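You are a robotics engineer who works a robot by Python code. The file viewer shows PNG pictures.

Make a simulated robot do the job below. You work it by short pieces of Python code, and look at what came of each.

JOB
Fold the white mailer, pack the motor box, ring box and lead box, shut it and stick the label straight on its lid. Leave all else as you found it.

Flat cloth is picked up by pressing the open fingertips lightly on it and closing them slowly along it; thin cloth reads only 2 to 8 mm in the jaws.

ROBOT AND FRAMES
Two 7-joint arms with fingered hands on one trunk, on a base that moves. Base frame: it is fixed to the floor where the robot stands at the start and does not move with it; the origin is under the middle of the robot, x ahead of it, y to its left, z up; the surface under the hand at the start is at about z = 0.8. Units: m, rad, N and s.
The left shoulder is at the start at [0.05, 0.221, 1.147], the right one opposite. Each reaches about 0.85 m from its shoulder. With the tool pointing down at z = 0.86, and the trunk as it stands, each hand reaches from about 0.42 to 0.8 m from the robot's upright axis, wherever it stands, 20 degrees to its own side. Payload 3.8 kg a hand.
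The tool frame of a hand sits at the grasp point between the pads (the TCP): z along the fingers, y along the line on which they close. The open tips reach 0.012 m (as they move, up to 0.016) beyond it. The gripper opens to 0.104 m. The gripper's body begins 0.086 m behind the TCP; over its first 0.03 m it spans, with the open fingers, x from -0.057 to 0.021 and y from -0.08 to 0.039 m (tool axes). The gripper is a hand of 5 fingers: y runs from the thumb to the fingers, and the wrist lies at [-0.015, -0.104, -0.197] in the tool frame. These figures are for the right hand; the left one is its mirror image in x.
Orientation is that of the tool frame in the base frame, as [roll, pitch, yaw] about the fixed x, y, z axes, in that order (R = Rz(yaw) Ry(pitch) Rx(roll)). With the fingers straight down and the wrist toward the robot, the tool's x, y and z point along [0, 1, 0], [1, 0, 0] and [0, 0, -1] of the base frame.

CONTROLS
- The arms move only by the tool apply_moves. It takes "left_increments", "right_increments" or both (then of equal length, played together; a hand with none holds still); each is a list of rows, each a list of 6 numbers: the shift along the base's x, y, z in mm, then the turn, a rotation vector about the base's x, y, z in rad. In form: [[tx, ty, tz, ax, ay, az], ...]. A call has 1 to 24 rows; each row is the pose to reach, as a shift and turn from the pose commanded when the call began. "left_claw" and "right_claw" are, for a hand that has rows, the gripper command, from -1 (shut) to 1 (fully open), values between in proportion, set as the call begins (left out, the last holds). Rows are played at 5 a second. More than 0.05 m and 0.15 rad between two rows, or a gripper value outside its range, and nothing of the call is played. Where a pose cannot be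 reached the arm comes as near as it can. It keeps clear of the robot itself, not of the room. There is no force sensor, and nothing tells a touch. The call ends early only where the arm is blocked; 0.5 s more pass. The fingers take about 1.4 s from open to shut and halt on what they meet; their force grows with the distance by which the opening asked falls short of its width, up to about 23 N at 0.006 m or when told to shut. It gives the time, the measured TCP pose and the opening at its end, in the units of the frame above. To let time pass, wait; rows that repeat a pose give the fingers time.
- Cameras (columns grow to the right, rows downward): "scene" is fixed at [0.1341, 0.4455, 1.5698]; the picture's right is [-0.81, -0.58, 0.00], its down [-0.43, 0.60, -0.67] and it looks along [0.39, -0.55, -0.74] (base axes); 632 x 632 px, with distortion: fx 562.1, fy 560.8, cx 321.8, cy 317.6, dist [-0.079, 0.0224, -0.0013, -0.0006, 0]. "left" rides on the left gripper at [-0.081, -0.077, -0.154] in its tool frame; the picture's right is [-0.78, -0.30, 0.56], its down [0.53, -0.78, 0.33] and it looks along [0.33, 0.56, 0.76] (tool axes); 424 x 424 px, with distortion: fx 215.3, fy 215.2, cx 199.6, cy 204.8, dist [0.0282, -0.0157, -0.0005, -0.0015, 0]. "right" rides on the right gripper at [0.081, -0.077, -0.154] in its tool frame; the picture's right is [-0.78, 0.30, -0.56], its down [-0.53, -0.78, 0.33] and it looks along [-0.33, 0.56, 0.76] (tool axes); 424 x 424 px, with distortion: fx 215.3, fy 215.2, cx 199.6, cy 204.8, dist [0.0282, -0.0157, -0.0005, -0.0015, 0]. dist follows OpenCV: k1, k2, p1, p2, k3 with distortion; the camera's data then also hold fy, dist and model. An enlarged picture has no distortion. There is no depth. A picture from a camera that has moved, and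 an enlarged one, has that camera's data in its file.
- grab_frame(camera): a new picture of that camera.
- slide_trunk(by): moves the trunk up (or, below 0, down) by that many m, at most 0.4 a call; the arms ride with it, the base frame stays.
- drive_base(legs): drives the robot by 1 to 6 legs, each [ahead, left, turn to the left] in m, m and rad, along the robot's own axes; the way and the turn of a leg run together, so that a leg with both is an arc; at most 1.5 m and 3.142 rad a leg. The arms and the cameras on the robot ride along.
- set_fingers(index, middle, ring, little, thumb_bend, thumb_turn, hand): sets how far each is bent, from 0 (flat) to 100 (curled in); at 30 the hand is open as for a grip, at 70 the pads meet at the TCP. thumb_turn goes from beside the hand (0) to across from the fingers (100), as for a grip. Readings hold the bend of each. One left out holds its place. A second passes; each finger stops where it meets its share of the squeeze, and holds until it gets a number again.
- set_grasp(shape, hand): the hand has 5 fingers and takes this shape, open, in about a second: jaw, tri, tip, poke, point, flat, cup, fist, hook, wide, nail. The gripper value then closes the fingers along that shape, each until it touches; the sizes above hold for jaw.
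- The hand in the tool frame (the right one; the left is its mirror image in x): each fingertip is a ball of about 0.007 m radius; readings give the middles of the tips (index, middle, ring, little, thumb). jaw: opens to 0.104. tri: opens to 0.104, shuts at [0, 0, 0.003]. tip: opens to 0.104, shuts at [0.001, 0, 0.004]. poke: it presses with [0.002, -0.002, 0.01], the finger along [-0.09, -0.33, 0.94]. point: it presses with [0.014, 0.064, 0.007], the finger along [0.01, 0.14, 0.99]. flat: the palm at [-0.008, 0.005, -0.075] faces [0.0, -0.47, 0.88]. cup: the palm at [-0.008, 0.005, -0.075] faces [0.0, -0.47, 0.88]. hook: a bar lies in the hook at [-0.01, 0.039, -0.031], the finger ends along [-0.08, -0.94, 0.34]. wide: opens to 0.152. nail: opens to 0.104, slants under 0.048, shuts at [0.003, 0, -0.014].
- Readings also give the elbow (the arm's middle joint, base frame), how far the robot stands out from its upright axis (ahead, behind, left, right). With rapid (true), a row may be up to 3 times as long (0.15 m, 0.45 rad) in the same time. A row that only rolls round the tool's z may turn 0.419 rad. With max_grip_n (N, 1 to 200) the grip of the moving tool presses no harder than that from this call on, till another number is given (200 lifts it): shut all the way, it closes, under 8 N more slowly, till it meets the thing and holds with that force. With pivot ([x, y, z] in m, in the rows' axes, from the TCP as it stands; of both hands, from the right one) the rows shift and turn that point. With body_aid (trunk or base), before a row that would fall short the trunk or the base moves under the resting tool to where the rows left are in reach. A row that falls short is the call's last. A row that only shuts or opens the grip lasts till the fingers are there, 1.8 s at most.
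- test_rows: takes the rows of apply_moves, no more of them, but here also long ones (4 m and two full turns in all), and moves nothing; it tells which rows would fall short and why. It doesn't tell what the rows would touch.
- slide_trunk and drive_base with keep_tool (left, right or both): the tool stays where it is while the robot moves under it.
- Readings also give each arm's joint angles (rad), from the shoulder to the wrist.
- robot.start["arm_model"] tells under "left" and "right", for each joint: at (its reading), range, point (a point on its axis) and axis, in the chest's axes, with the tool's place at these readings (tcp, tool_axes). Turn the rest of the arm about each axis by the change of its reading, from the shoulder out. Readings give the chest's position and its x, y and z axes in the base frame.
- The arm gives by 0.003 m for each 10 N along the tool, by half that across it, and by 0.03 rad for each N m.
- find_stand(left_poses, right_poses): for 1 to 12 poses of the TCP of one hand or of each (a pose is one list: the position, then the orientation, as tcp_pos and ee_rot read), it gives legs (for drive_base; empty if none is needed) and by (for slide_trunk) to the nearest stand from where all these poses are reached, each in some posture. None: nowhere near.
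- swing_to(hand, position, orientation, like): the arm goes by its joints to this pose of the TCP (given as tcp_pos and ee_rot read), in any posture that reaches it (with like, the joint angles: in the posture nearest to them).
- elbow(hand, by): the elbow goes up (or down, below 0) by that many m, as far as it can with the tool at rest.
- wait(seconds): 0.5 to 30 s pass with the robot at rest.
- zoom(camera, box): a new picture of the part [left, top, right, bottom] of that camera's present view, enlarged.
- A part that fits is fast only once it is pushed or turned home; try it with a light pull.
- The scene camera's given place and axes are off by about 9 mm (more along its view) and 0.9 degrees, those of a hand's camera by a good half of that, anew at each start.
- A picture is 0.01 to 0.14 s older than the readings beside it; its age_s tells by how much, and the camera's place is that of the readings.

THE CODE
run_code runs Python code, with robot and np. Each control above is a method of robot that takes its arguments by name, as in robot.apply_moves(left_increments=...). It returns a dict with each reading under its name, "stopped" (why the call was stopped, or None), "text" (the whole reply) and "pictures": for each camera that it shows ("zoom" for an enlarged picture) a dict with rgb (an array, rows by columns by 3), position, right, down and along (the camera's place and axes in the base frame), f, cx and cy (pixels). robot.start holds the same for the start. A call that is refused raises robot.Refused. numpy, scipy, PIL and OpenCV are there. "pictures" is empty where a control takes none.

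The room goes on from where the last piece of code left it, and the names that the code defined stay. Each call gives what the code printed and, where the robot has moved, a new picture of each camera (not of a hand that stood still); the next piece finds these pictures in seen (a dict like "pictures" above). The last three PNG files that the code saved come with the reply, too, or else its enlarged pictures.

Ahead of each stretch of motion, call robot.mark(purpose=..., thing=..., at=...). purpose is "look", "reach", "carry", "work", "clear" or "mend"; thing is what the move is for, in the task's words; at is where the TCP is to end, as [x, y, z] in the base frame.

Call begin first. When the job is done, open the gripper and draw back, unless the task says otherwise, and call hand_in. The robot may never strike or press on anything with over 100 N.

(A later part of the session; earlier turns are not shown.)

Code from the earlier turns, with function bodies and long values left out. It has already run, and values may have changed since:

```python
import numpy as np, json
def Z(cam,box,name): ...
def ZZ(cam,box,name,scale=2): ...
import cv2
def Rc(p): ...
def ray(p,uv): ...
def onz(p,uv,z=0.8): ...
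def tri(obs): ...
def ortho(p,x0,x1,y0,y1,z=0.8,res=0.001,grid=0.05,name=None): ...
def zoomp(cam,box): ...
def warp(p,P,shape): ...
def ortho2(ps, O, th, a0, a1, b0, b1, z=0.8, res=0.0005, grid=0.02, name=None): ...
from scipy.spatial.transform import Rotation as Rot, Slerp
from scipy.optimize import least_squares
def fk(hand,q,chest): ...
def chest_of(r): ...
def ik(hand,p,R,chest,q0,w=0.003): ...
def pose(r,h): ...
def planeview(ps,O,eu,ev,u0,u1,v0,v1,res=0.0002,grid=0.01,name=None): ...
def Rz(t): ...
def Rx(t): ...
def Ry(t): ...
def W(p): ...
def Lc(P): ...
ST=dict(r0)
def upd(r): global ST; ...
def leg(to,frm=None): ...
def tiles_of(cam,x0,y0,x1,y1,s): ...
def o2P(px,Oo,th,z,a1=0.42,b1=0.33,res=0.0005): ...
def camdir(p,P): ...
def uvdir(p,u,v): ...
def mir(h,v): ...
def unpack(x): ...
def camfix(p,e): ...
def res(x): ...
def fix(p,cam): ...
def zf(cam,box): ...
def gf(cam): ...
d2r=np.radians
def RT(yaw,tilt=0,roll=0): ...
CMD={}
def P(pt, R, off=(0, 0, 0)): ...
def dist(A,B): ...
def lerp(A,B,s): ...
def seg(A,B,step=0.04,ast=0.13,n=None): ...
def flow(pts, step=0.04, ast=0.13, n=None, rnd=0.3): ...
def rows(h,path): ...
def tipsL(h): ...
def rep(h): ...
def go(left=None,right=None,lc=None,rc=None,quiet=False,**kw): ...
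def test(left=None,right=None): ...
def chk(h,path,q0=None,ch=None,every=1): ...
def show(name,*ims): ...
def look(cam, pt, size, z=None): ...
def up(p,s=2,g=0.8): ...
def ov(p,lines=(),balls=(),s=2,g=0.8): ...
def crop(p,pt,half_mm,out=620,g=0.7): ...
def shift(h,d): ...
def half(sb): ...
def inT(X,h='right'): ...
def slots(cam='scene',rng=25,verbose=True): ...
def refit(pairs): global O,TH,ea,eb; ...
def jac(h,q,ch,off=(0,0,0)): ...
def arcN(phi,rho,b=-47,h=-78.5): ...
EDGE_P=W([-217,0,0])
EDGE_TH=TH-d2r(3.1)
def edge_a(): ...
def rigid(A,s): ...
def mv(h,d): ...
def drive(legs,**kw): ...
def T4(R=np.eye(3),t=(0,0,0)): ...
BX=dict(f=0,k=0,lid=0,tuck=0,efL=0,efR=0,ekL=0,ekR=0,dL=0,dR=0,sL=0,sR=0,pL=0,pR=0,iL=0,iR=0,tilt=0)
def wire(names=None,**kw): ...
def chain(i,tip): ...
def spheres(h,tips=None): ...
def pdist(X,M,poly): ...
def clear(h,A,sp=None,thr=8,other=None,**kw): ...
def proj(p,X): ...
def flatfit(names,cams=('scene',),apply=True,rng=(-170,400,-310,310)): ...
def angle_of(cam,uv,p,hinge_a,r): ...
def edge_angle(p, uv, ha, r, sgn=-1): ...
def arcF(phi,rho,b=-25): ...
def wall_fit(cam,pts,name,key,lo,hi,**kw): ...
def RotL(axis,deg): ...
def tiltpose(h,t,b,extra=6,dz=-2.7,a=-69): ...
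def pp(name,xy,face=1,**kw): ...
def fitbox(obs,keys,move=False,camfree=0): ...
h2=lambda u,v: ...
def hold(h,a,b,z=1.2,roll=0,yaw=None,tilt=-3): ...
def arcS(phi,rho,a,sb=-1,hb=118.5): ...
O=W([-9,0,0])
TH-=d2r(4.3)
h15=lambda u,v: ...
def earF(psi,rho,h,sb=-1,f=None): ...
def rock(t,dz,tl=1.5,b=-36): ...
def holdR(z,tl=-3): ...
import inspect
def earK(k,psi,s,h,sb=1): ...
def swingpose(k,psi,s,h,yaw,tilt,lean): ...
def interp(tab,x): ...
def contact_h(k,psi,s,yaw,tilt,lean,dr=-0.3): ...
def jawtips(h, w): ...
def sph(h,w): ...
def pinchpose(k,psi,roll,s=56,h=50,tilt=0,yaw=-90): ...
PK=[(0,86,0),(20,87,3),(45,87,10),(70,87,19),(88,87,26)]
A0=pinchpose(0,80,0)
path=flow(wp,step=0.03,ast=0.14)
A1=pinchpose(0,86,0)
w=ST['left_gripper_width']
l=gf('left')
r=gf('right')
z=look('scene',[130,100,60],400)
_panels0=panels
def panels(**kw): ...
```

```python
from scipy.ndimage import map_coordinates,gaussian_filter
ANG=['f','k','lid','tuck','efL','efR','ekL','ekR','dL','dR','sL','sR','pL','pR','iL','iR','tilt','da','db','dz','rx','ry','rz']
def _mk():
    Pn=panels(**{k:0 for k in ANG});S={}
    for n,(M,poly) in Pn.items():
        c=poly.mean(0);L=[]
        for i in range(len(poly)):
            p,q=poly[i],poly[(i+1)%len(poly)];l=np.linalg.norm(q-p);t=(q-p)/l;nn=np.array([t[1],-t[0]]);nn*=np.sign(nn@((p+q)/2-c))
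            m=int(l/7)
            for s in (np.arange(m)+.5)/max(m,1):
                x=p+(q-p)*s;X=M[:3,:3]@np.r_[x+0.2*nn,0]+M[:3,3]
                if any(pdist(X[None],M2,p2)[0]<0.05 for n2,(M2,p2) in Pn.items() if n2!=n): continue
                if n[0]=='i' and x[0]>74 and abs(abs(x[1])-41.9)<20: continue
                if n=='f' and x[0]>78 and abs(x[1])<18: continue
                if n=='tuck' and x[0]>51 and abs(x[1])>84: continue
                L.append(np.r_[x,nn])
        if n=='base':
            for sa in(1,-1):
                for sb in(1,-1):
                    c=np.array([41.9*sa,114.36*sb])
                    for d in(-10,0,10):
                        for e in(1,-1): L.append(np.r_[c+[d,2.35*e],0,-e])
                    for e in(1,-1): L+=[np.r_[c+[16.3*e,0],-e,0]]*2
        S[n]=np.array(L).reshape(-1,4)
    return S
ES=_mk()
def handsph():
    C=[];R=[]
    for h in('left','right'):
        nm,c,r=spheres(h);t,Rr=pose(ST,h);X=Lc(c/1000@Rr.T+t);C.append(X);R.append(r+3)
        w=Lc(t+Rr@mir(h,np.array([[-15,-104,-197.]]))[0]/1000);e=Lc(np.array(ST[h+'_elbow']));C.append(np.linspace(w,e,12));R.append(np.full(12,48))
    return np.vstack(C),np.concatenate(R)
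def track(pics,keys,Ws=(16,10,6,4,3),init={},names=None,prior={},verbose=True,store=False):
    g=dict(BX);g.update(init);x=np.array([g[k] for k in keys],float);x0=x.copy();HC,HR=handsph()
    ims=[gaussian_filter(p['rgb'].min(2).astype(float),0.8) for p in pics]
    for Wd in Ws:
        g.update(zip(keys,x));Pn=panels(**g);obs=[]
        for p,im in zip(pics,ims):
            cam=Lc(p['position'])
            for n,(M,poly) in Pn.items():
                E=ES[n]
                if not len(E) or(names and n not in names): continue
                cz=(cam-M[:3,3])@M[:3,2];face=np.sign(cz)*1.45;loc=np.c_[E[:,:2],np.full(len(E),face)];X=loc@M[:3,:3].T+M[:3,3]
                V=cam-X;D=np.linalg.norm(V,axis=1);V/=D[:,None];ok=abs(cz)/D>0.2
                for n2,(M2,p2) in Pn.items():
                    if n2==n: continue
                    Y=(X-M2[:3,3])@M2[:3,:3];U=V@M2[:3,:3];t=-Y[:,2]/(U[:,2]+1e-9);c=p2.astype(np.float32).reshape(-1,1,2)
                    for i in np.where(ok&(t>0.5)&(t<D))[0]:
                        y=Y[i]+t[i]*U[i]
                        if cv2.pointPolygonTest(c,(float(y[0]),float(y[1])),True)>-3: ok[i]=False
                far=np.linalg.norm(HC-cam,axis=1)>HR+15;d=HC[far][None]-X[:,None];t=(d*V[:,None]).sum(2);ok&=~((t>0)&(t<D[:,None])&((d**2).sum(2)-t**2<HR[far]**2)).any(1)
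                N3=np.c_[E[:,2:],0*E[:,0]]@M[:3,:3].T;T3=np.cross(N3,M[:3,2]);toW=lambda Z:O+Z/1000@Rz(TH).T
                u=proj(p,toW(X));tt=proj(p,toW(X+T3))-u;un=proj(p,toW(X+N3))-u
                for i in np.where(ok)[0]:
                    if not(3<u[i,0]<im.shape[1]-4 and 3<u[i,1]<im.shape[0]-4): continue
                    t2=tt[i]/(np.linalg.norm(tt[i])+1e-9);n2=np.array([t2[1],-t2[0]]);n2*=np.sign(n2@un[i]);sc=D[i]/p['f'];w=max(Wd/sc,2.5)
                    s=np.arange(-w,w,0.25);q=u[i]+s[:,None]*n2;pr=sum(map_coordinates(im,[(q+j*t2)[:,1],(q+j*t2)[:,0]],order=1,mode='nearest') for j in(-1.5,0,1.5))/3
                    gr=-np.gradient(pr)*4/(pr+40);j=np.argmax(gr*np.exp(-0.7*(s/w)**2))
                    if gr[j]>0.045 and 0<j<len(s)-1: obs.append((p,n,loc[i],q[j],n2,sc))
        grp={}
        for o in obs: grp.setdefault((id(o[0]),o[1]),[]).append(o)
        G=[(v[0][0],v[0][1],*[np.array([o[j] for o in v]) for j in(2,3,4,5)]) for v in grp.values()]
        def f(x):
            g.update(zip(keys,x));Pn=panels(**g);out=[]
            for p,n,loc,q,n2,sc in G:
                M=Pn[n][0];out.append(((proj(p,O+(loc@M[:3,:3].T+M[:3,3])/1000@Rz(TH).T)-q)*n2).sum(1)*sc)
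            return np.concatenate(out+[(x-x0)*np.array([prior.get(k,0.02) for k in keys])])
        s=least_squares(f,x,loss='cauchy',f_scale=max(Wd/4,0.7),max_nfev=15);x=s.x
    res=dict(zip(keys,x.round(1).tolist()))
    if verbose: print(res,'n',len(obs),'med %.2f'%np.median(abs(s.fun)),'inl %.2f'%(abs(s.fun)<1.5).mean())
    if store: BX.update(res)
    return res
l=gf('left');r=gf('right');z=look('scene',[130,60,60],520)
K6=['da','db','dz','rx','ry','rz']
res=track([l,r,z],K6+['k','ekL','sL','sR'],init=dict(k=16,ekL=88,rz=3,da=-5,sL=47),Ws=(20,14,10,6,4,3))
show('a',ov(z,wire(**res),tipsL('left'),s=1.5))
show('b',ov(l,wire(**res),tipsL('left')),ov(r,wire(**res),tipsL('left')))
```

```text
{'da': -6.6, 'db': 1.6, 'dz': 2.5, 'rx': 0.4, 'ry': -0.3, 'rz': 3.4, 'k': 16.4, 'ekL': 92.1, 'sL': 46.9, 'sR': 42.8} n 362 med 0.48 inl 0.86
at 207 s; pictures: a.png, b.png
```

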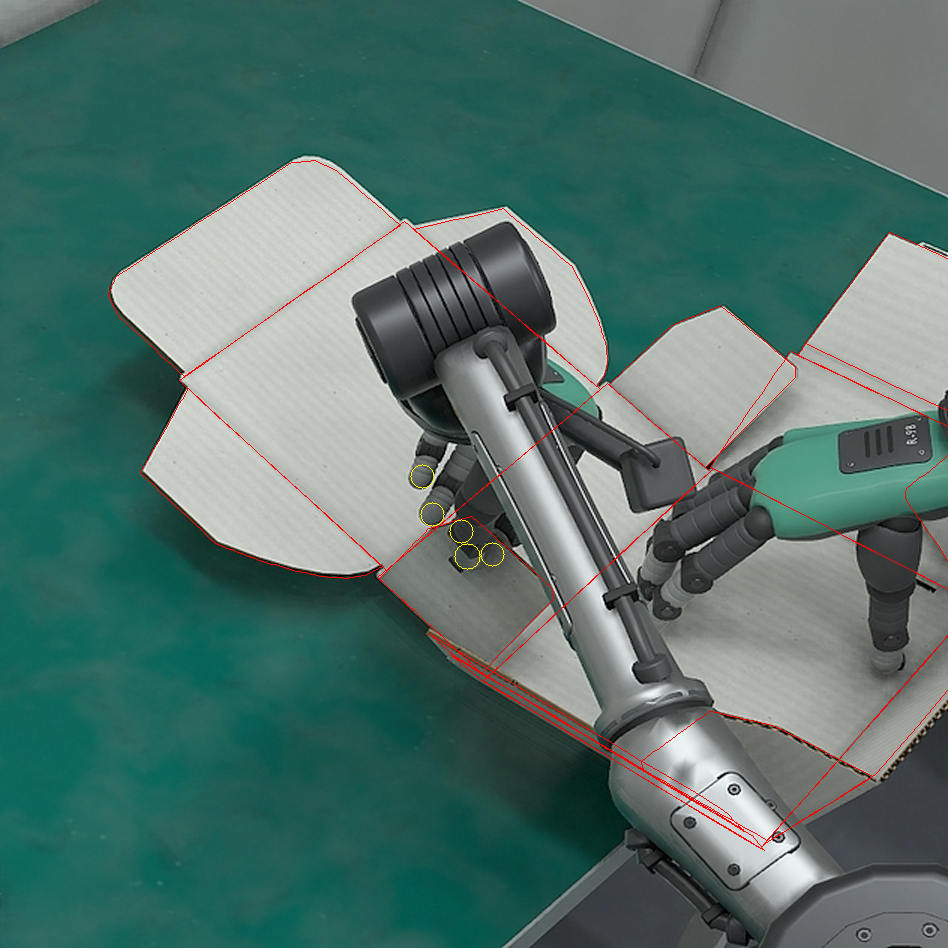

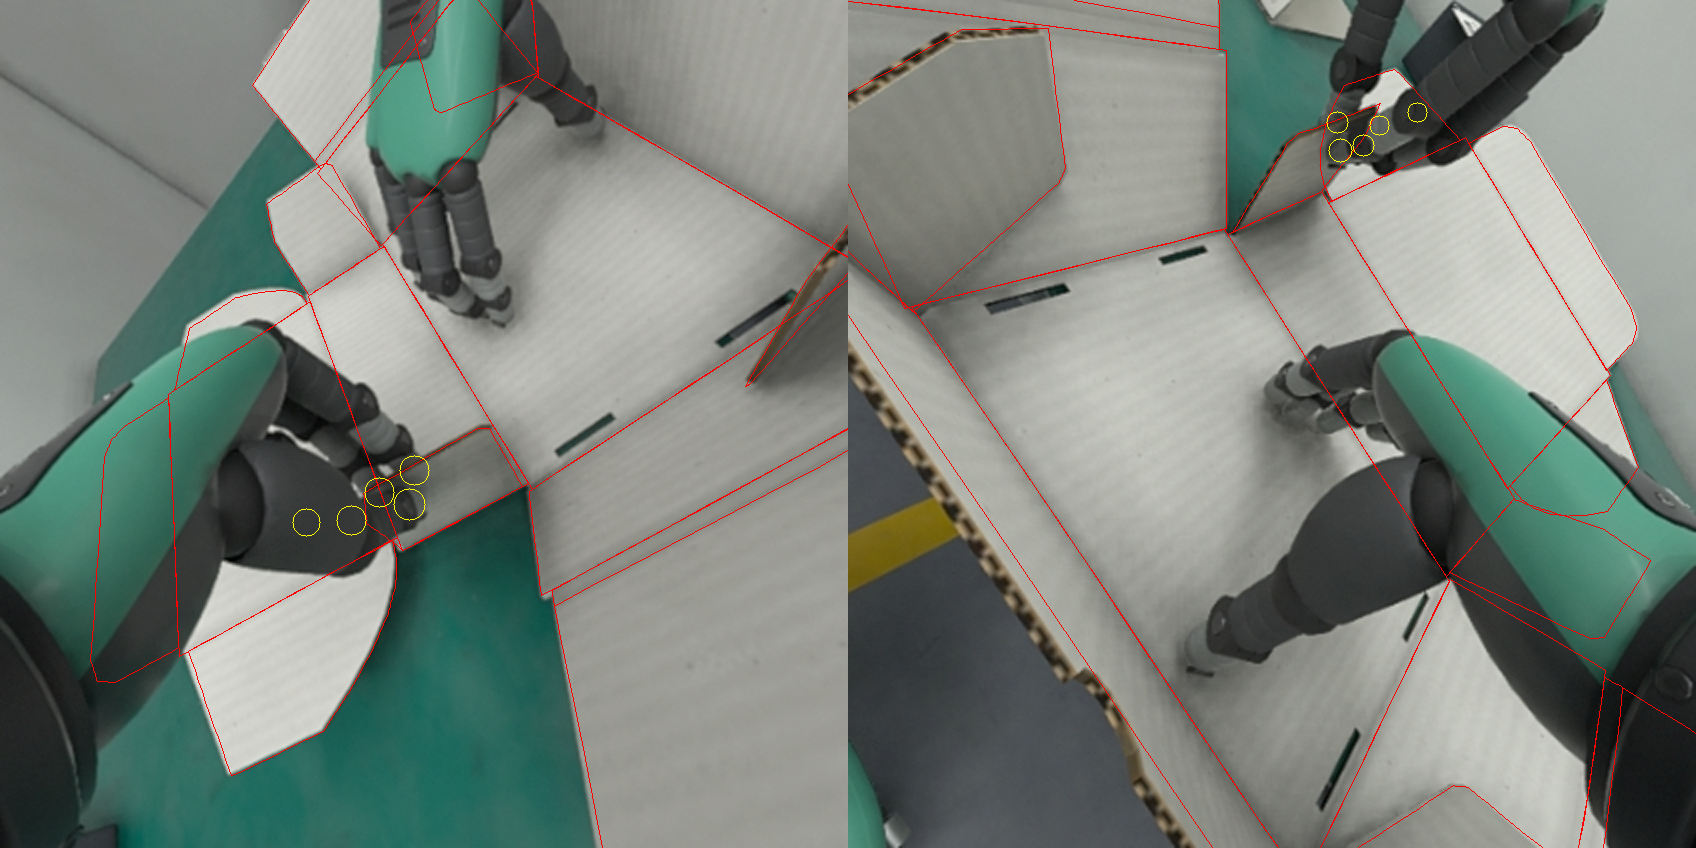

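```python
def adopt(res):
    global O,TH
    g=dict(res);O=W([g.pop('da',0),g.pop('db',0),0]);TH=TH+d2r(g.pop('rz',0))
    for k in('dz','rx','ry'): g.pop(k,None)
    BX.update(g);print('O',O.round(4),'TH %.2f'%np.degrees(TH),'edge a %.1f'%edge_a())
adopt(res)
M=panels(dz=2.5)['ekL'][0];tp=tipsL('left');print(((tp-M[:3,3])@M[:3,:3]).round(1))
pc=Lc(CMD['left'][0]+CMD['left'][1]@np.array([0,0,3.5])/1000);print(pc, np.hypot(pc[0]-78.5,pc[2]-1.45),np.degrees(np.arctan2(pc[2]-1.45,pc[0]-78.5)))
```

```text
O [ 0.185 -0.458  0.799] TH -8.24 edge a -40.7
[[ 60.6 -40.7   6.5]
 [ 57.3 -60.2   7.4]
 [ 58.6 -76.6   1.6]
 [ 67.9 -93.4   6.8]
 [ 60.4 -48.5  -6.2]]
[108.647 113.587  74.602] 79.12040212673325 67.60305409762248
at 207 s; pictures: none, as the robot has not moved
```

```python
PK=[(17,94,5),(30,90,7),(45,87.5,11),(70,87,19),(88,87,26)]
pk=lambda k:pinchpose(*interp(PK,k),s=59.5,h=50)
print(Lc(pk(17)[0]).round(1),Lc(CMD['left'][0]).round(1))
go(left=[pk(k) for k in(22,28,35,43,51,58)])
l=gf('left');r=gf('right');z=look('scene',[110,60,100],560)
res=track([l,r,z],K6+['k','ekL','sL','sR'],init=dict(k=54,ekL=88),Ws=(20,14,10,6,4,3))
show('a',ov(z,wire(**res),tipsL('left'),s=1.5))
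show('b',ov(l,wire(**res),tipsL('left')),ov(r,wire(**res),tipsL('left')))
M=panels(**res)['ekL'][0];tp=tipsL('left');print(((tp-M[:3,3])@M[:3,:3]).round(1));rep('right')
```

```text
[108.7 114.3  76.3] [108.3 113.6  78.1]
TEXT ["left joints allow a turn about the tool's z of: [2.618, -2.967]"]
left tcp [ 54.2 122.5  84.5] err [0.6 1.1 5.8] rot [ -3. -12.   6.] w 0.0 bend [70.0, 71.0, 71.0, 72.0, 70.0, 100.0] q [0.853, 0.84, -0.698, 1.824, 1.401, -1.21, -0.93]
{'da': 8.2, 'db': 4.1, 'dz': 8.2, 'rx': -2.6, 'ry': 0.9, 'rz': 6.1, 'k': 77.2, 'ekL': 97.5, 'sL': 70.0, 'sR': 34.4} n 69 med 0.52 inl 0.78
[[  48.   -64.4    8.1]
 [  29.7  -76.8    9.4]
 [  16.   -86.8   11.7]
 [  10.8 -105.2   16.2]
 [  39.1  -71.    -4.6]]
right tcp [-11.5  -5.4  16.3] err [1.8 2.8 8.9] rot [ 12. -36.   6.] w 0.1012 bend [32.0, 29.0, 30.0, 31.0, 30.0, 97.0] q [0.663, 0.401, -0.874, 1.963, 0.415, -1.374, 0.452]
at 209 s; pictures: scene, left, a.png, b.png
```

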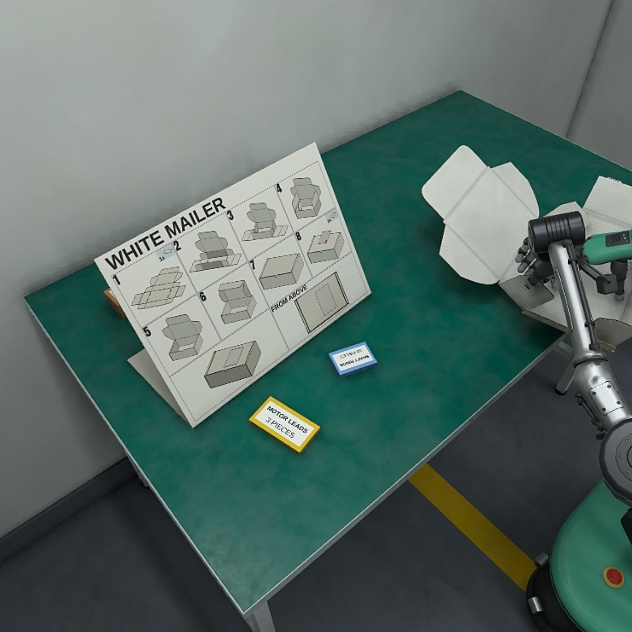

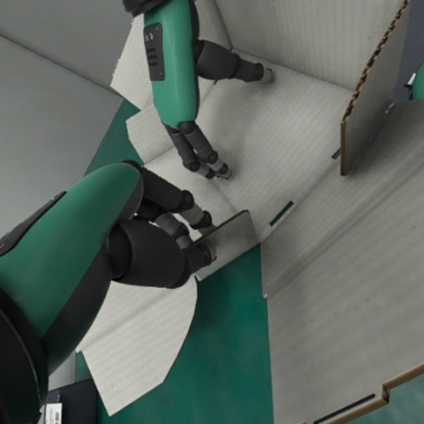

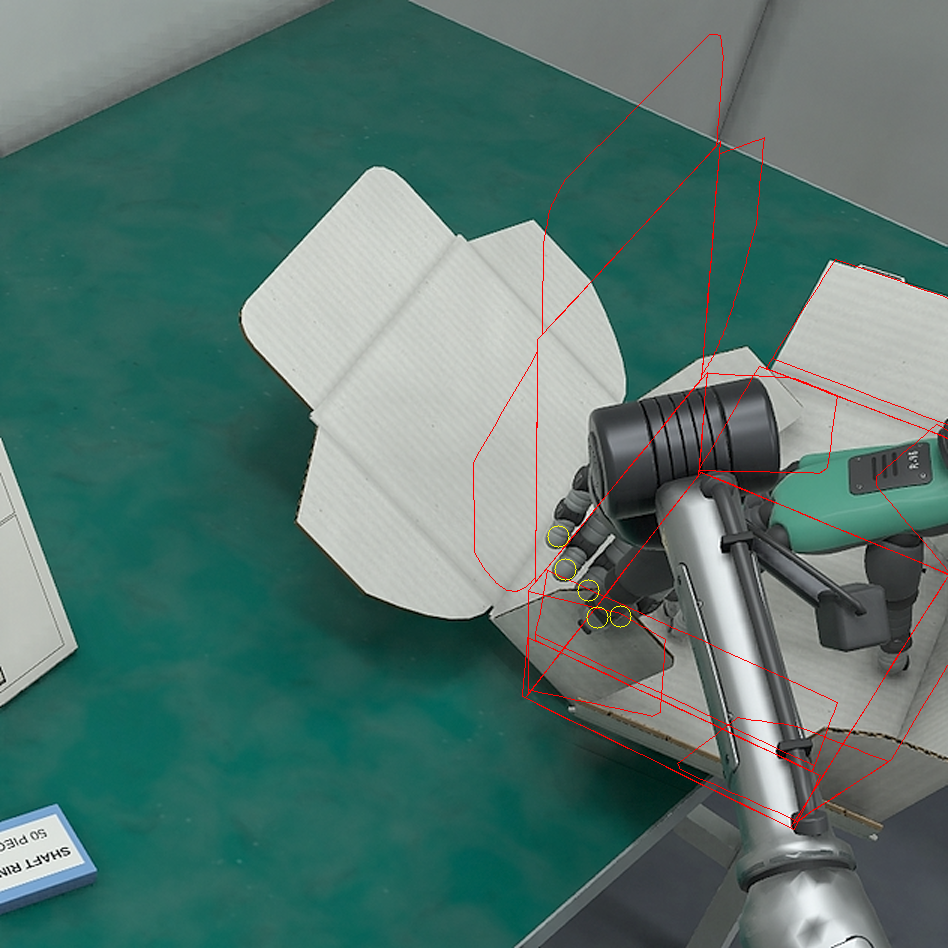

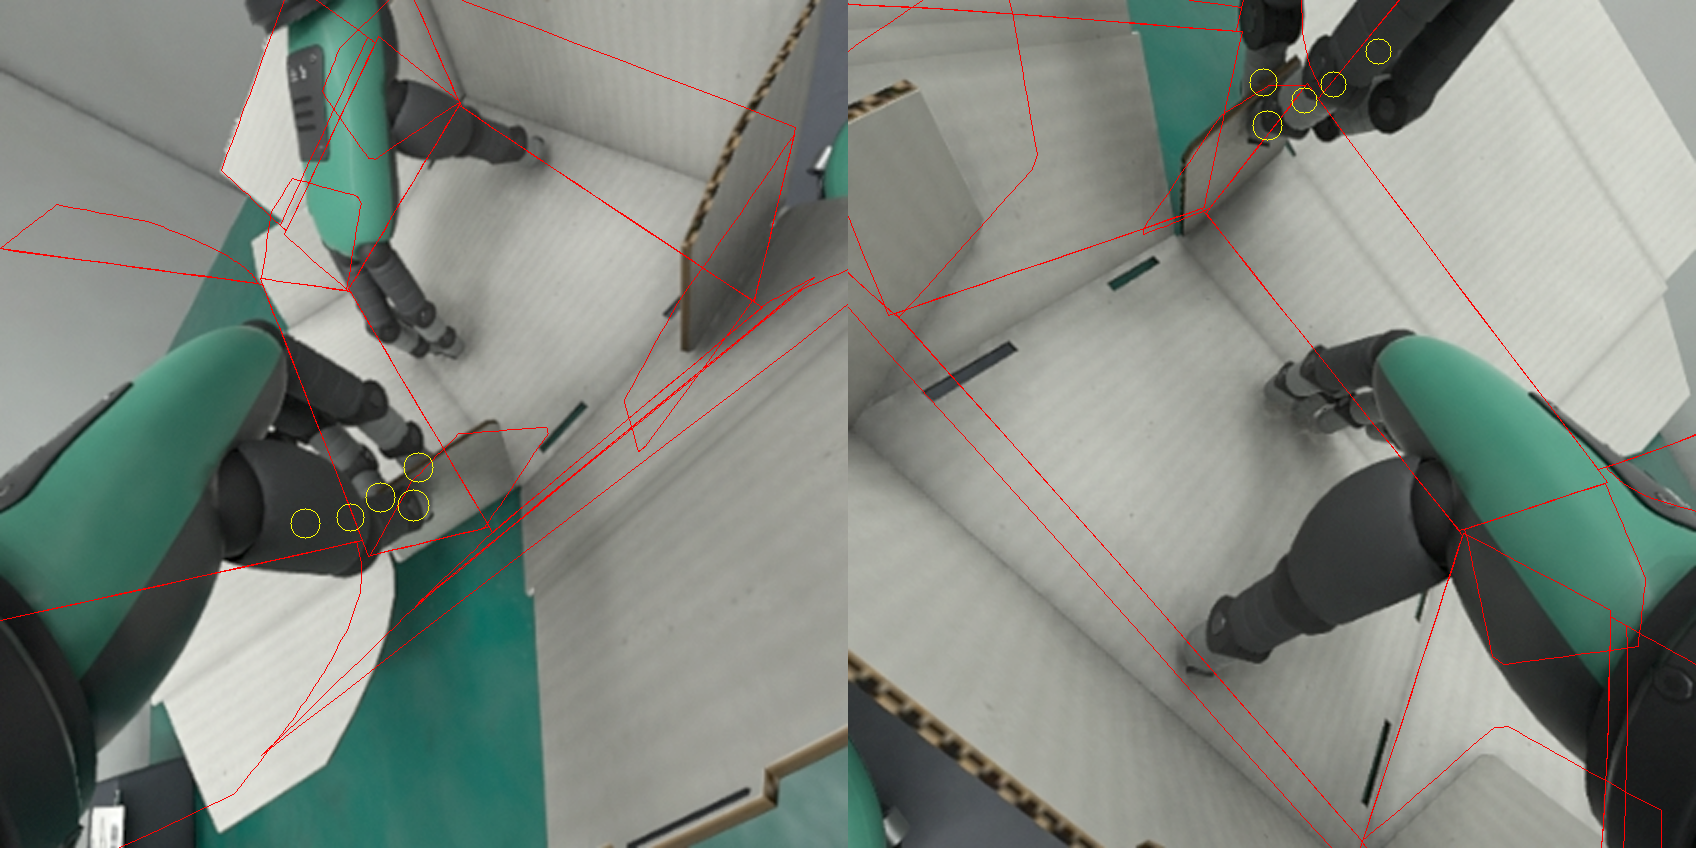

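```python
best=None
for ini in(dict(k=27,ekL=98,rz=12,da=-20,db=0),dict(k=30,ekL=98,rz=15,da=-25,db=-4)):
    res=track([l,r,z],K6+['k','ekL','sL','sR'],init=ini,Ws=(25,20,14,10,6,4,3),prior=dict(dz=1,rx=2,ry=2,sL=.5,sR=.5))
show('a',ov(z,wire(**res),tipsL('left'),s=1.5))
show('b',ov(l,wire(**res),tipsL('left')),ov(r,wire(**res),tipsL('left')))
M=panels(**res)['ekL'][0];tp=tipsL('left');print(((tp-M[:3,3])@M[:3,:3]).round(1))
```

```text
{'da': -9.7, 'db': -11.4, 'dz': 1.2, 'rx': 0.2, 'ry': -0.6, 'rz': 11.8, 'k': 30.9, 'ekL': 87.7, 'sL': 46.8, 'sR': 42.9} n 333 med 0.48 inl 0.87
{'da': -9.8, 'db': -11.4, 'dz': 1.2, 'rx': 0.2, 'ry': -0.6, 'rz': 11.8, 'k': 30.8, 'ekL': 87.7, 'sL': 46.8, 'sR': 42.9} n 334 med 0.49 inl 0.87
[[ 61.6 -39.5   7.3]
 [ 57.3 -61.2   7.7]
 [ 54.5 -78.    9.3]
 [ 63.5 -94.9  13.7]
 [ 60.5 -50.   -5.8]]
at 209 s; pictures: a.png, b.png
```

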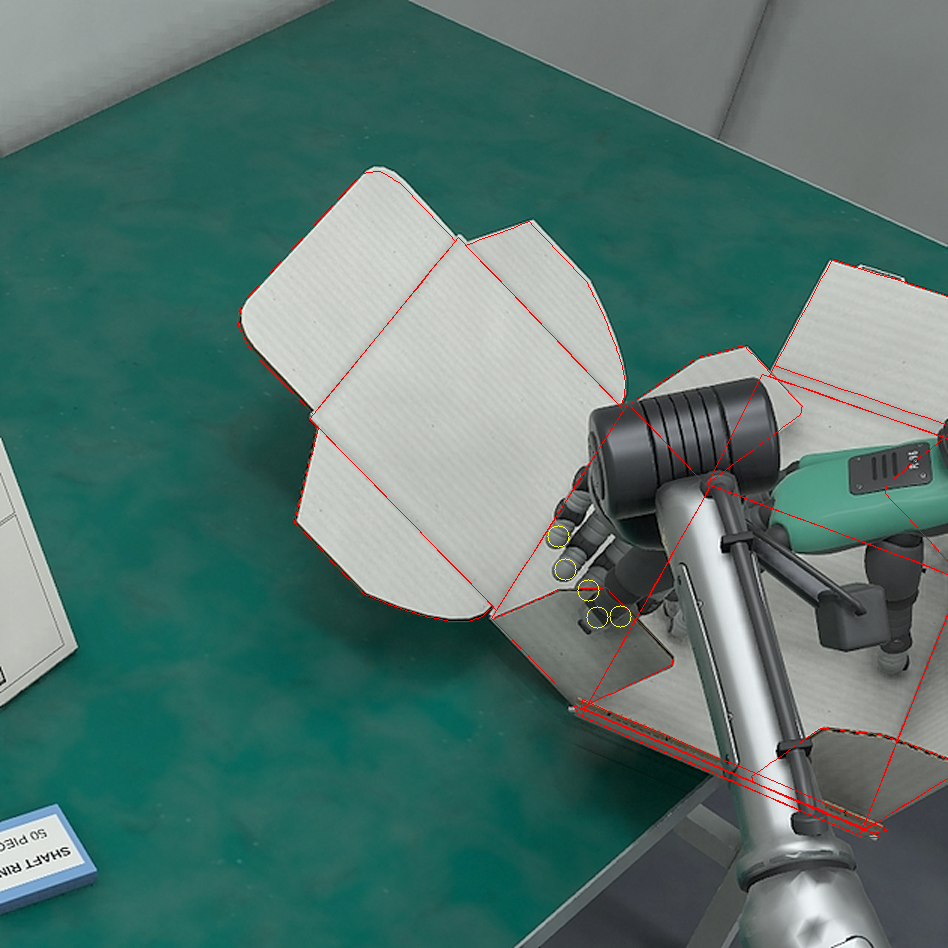

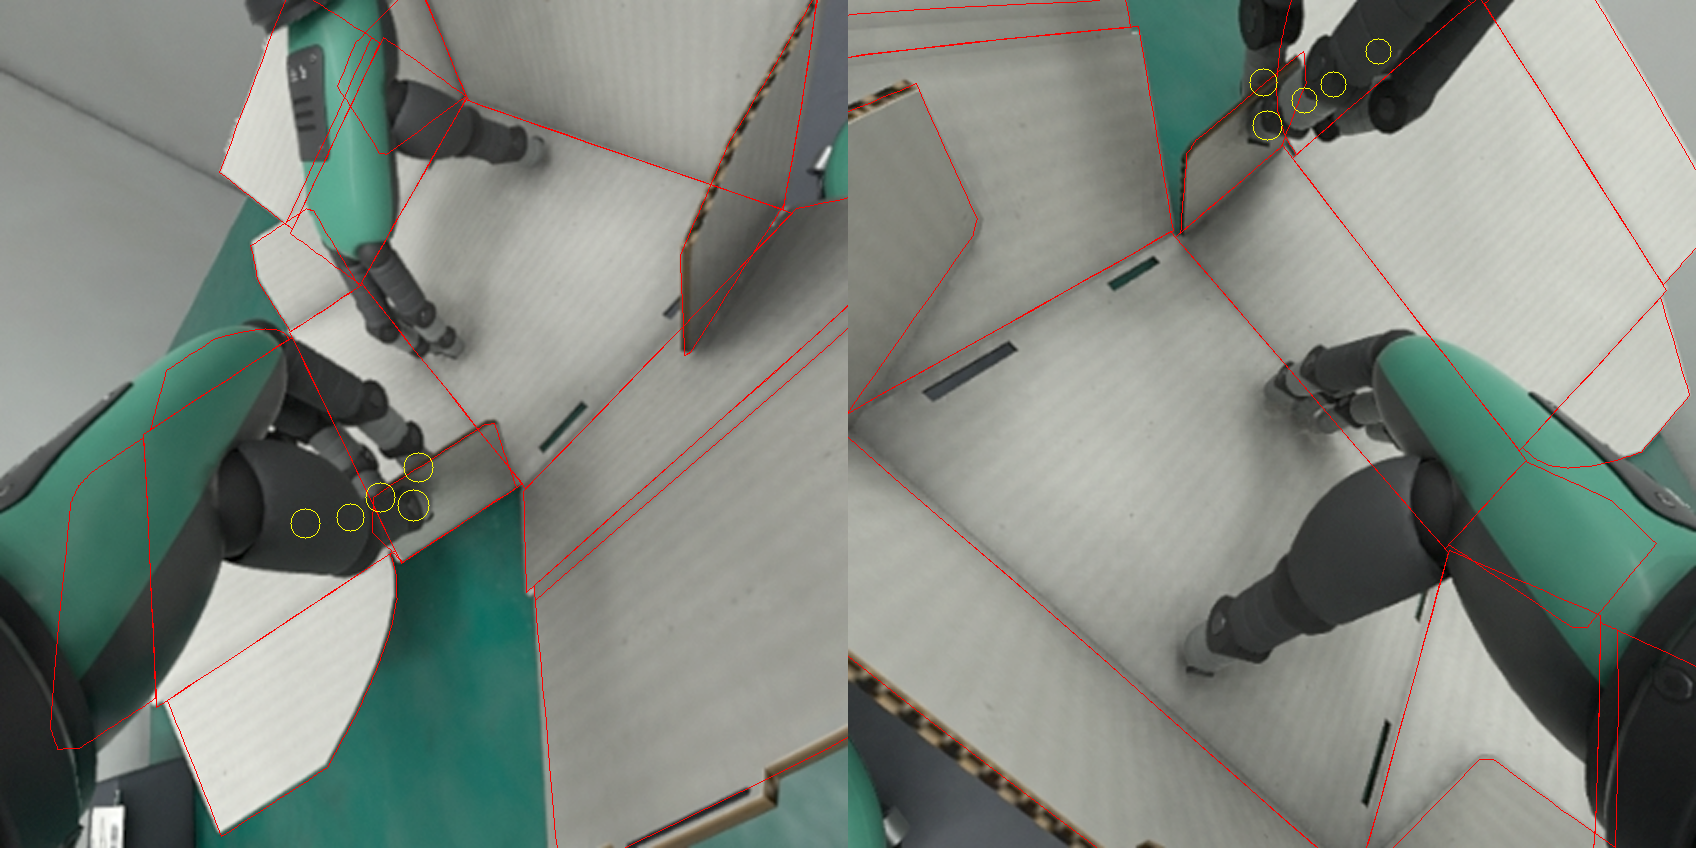

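```python
adopt(res)
print(tipsL('right').round(1));print(tipsL('left').round(1))
for k in(31,50,70,80,88): print(k,clear('right',pose(ST,'right'),k=k,thr=12))
Rl=Rz(-TH)@CMD['left'][1];print(Rl.round(3));print(Lc(CMD['left'][0]),Lc(pose(ST,'left')[0]))
print('edge a at b=122,0,-122',[round(-((W([0,b,0])-EDGE_P)@Rz(EDGE_TH))[0]*1000/np.cos(TH-EDGE_TH)) for b in(122,0,-122)])
for k,ro in((31,15),(45,30),(60,45),(75,50),(88,50)):
    A=pinchpose(k,88,ro,s=60,h=50);print(k,Lc(A[0]).round(0),clear('left',A,other=(pose(ST,'right'),None),k=k,ekL=88,thr=14))
chk('left',[pinchpose(k,88,ro,s=60,h=50) for k,ro in((31,15),(45,30),(60,45),(75,50),(88,50))])
```

```text
O [ 0.173 -0.468  0.799] TH 3.56 edge a -31.7
[[ 53.3  27.7  12.4]
 [ 61.3  11.   11.2]
 [ 63.6  -4.5  16.1]
 [ 67.3 -19.6  34.8]
 [-58.6  -9.7  15.3]]
[[ 79.9 113.5  77.2]
 [100.7 112.9  84.8]
 [116.4 111.1  91.2]
 [126.1 107.1 107.8]
 [ 89.7 126.5  81.3]]
31 ['base:middleT 1', 'k:middleT 11', 'table:middleT 4']
50 ['base:middleT 1', 'k:middleT 11', 'table:middleT 4']
70 ['base:middleT 1', 'k:ringT 10', 'table:middleT 4']
80 ['base:middleT 1', 'k:littleT 8', 'table:middleT 4']
88 ['base:middleT 1', 'k:littleT 3', 'table:middleT 4']
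[[ 0.945 -0.204  0.256]
 [-0.197 -0.979 -0.053]
 [ 0.262 -0.    -0.965]]
[ 89.289 116.978  78.724] [ 90.068 117.989  84.5  ]
edge a at b=122,0,-122 [2, -33, -67]
31 [ 90. 121.  82.] ['ekL:middleT -6']
45 [ 70. 121.  82.] ['ekL:middleT -6']
60 [ 49. 121.  77.] ['ekL:middleT -6']
75 [ 31. 121.  68.] ['ekL:middleT -6']
88 [ 18. 121.  56.] ['efL:thumb0 -1', 'ekL:ringT -7']
0 [ 0.82  0.86 -0.69  1.9   1.25 -1.17 -0.66] e0.0 elb [-140.  481.  203.] wr [ 53. 225. 276.]
1 [ 0.66  0.96 -0.68  2.15  0.94 -1.   -0.56] e0.0 elb [-169.  510.  201.] wr [-16. 225. 261.]
2 [ 0.44  1.   -0.66  2.33  0.5  -0.87 -0.44] e0.1 elb [-203.  528.  190.] wr [-80. 225. 227.]
3 [ 0.31  1.   -0.66  2.39  0.27 -0.83 -0.38] e0.0 elb [-223.  534.  182.] wr [-111.  225.  206.]
4 [ 0.25  1.   -0.67  2.4   0.19 -0.82 -0.36] e0.0 elb [-232.  535.  178.] wr [-124.  225.  194.]
at 209 s; pictures: none, as the robot has not moved
```

```python
def pk(k,ro,yaw=-93,dz=0,psi=89,da=0):
    A=pinchpose(k,psi,ro,s=60.5,h=50,yaw=yaw);return (A[0]+Rz(TH)@np.array([da,0,dz])/1000,A[1])
robot.mark(purpose='work',thing='white mailer: raise back wall',at=pk(88,46)[0].tolist())
path=[pk(32,19,-100,0,91,1),pk(36,24,-98,0,90,1.5),pk(41,30,-96,-0.5,89,1.5),pk(47,36,-94,-1,88,1.5),pk(53,42,-93,-1.5,88,1.5)]
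go(left=path,lc=-1,max_grip_n=200)
def trk(keys,init={},pt=(60,40,100),size=600,Ws=(20,14,10,6,4,3),prior=dict(dz=1,rx=2,ry=2,sL=.3,sR=.3),cams=('left','right')):
    global l,r,z
    l=gf('left');r=gf('right');z=look('scene',list(pt),size)
    res=track([p for c,p in(('left',l),('right',r)) if c in cams]+[z],K6+keys,init=init,Ws=Ws,prior=prior)
    show('a',ov(z,wire(**res),s=1.5));show('b',ov(l,wire(**res)),ov(r,wire(**res)));return res
res=trk(['k','ekL','sL','sR'],dict(k=50,ekL=88))
M=panels(**res)['ekL'][0];tp=tipsL('left');print(((tp-M[:3,3])@M[:3,:3]).round(1));rep('right')
```

```text
TEXT ["left joints allow a turn about the tool's z of: [2.618, -1.745]"]
left tcp [ 61.6 120.8  83.2] err [2.1 0.2 4.3] rot [-9. -2. -6.] w 0.0 bend [70.0, 71.0, 72.0, 72.0, 70.0, 100.0] q [0.569, 1.028, -0.71, 2.274, 0.682, -0.883, -0.525]
{'da': -2.9, 'db': -0.5, 'dz': 1.9, 'rx': -0.0, 'ry': -0.1, 'rz': 1.7, 'k': 46.7, 'ekL': 88.2, 'sL': 46.6, 'sR': 41.5} n 320 med 0.50 inl 0.85
[[ 58.9 -42.6   5.1]
 [ 57.8 -62.7   6.6]
 [ 60.3 -77.8   4.4]
 [ 70.9 -93.9   7.8]
 [ 58.6 -51.3  -5.2]]
right tcp [-0.2  6.5 16.5] err [2.6 2.7 9.1] rot [  6. -40.   9.] w 0.1012 bend [32.0, 30.0, 30.0, 31.0, 30.0, 97.0] q [0.663, 0.401, -0.874, 1.962, 0.415, -1.372, 0.452]
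at 210 s; pictures: scene, left, a.png, b.png
```

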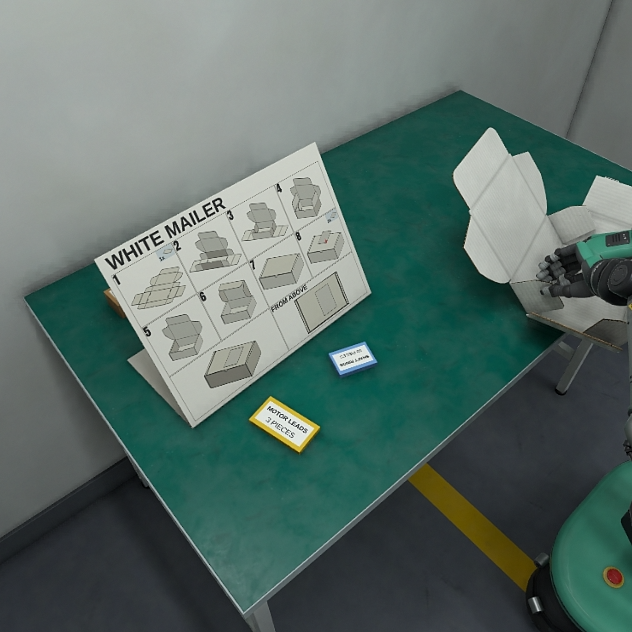

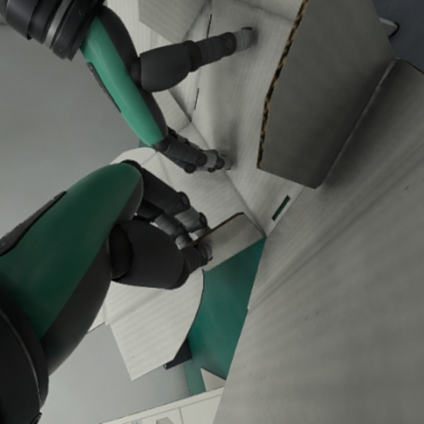

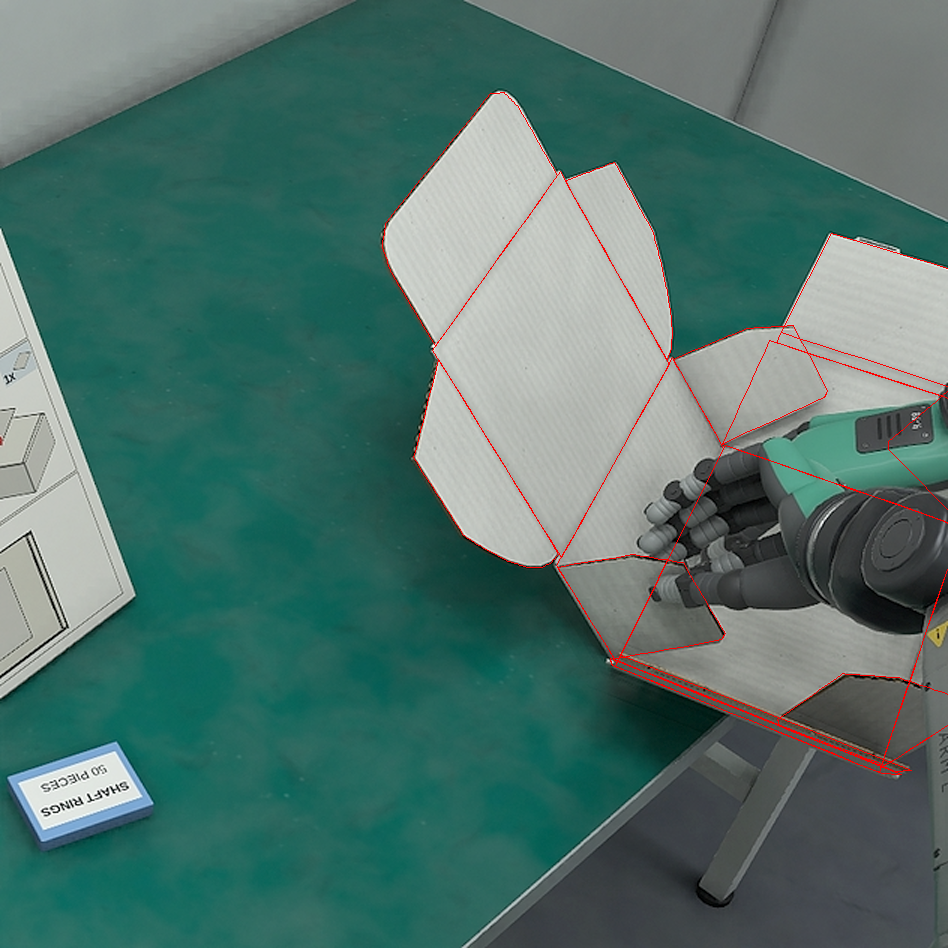

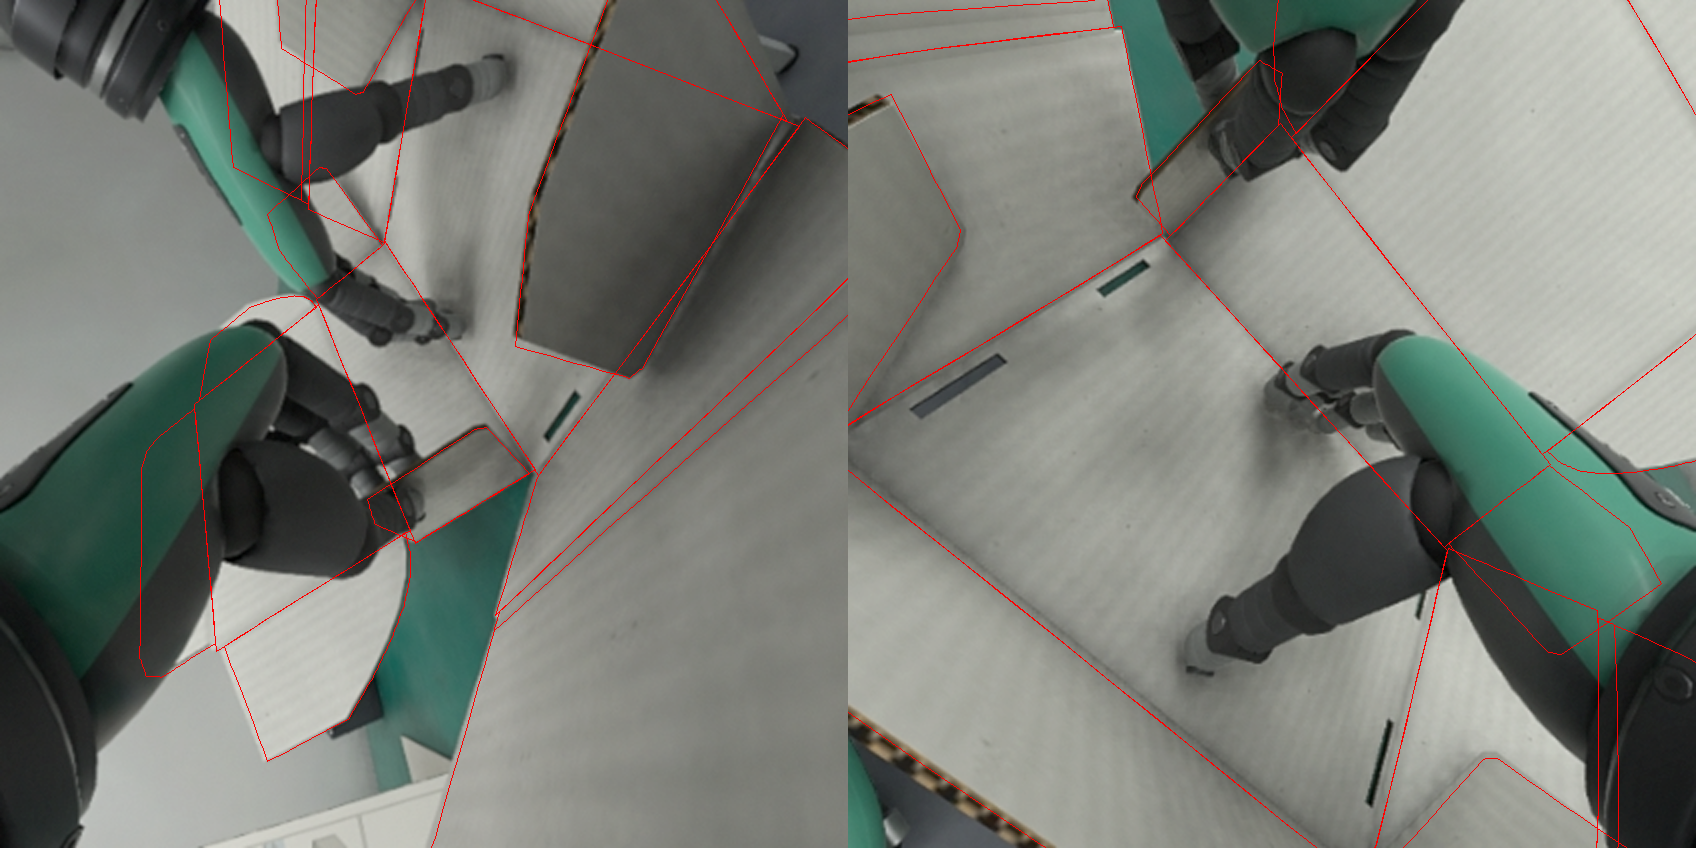

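```python
adopt(res)
def pk(k,ro,dr=0,yaw=-92,psi=88):
    s,h=58.8,51.3;R_=np.hypot(s,h);return pinchpose(k,psi,ro,s=s*(1+dr/R_),h=h*(1+dr/R_),yaw=yaw)
print(Lc(CMD['left'][0]).round(1),Lc(pk(47,42)[0]).round(1))
for k,ro in((58,54),(70,50),(80,45),(88,40)): print(k,clear('left',pk(k,ro),other=(pose(ST,'right'),None),k=k,ekL=88,thr=14))
go(left=[pk(48,44,-2.5,-94),pk(52,48,-3,-93),pk(56,52,-3),pk(60,55,-3)])
res=trk(['k','ekL','sL','sR'],dict(k=58,ekL=88))
M=panels(**res)['ekL'][0];tp=tipsL('left');print(((tp-M[:3,3])@M[:3,:3]).round(1))
```

```text
O [ 0.171 -0.469  0.799] TH 5.26 edge a -29.0
[ 65.9 119.2  78.9] [ 68.2 120.6  81.6]
58 ['ekL:indexT -5']
70 ['ekL:indexT -5']
80 ['ekL:ringT -5']
88 ['efL:thumb1 11', 'ekL:ringT -7']
TEXT ["left joints allow a turn about the tool's z of: [2.269, -1.222]"]
left tcp [ 50.7 119.1  78.7] err [-0.7 -1.4  4.3] rot [-8. -3.  0.] w 0.0 bend [71.0, 71.0, 72.0, 72.0, 70.0, 100.0] q [0.377, 1.019, -0.723, 2.382, 0.164, -0.831, -0.339]
{'da': 1.4, 'db': -0.1, 'dz': 0.5, 'rx': -0.1, 'ry': -0.1, 'rz': -0.1, 'k': 58.2, 'ekL': 88.5, 'sL': 44.9, 'sR': 42.6} n 290 med 0.36 inl 0.90
[[ 61.7 -41.8   5.3]
 [ 60.7 -59.7   6.5]
 [ 64.2 -76.9   3.1]
 [ 75.2 -92.8   6.1]
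 [ 62.1 -50.1  -5.4]]
at 212 s; pictures: scene, left, a.png, b.png
```

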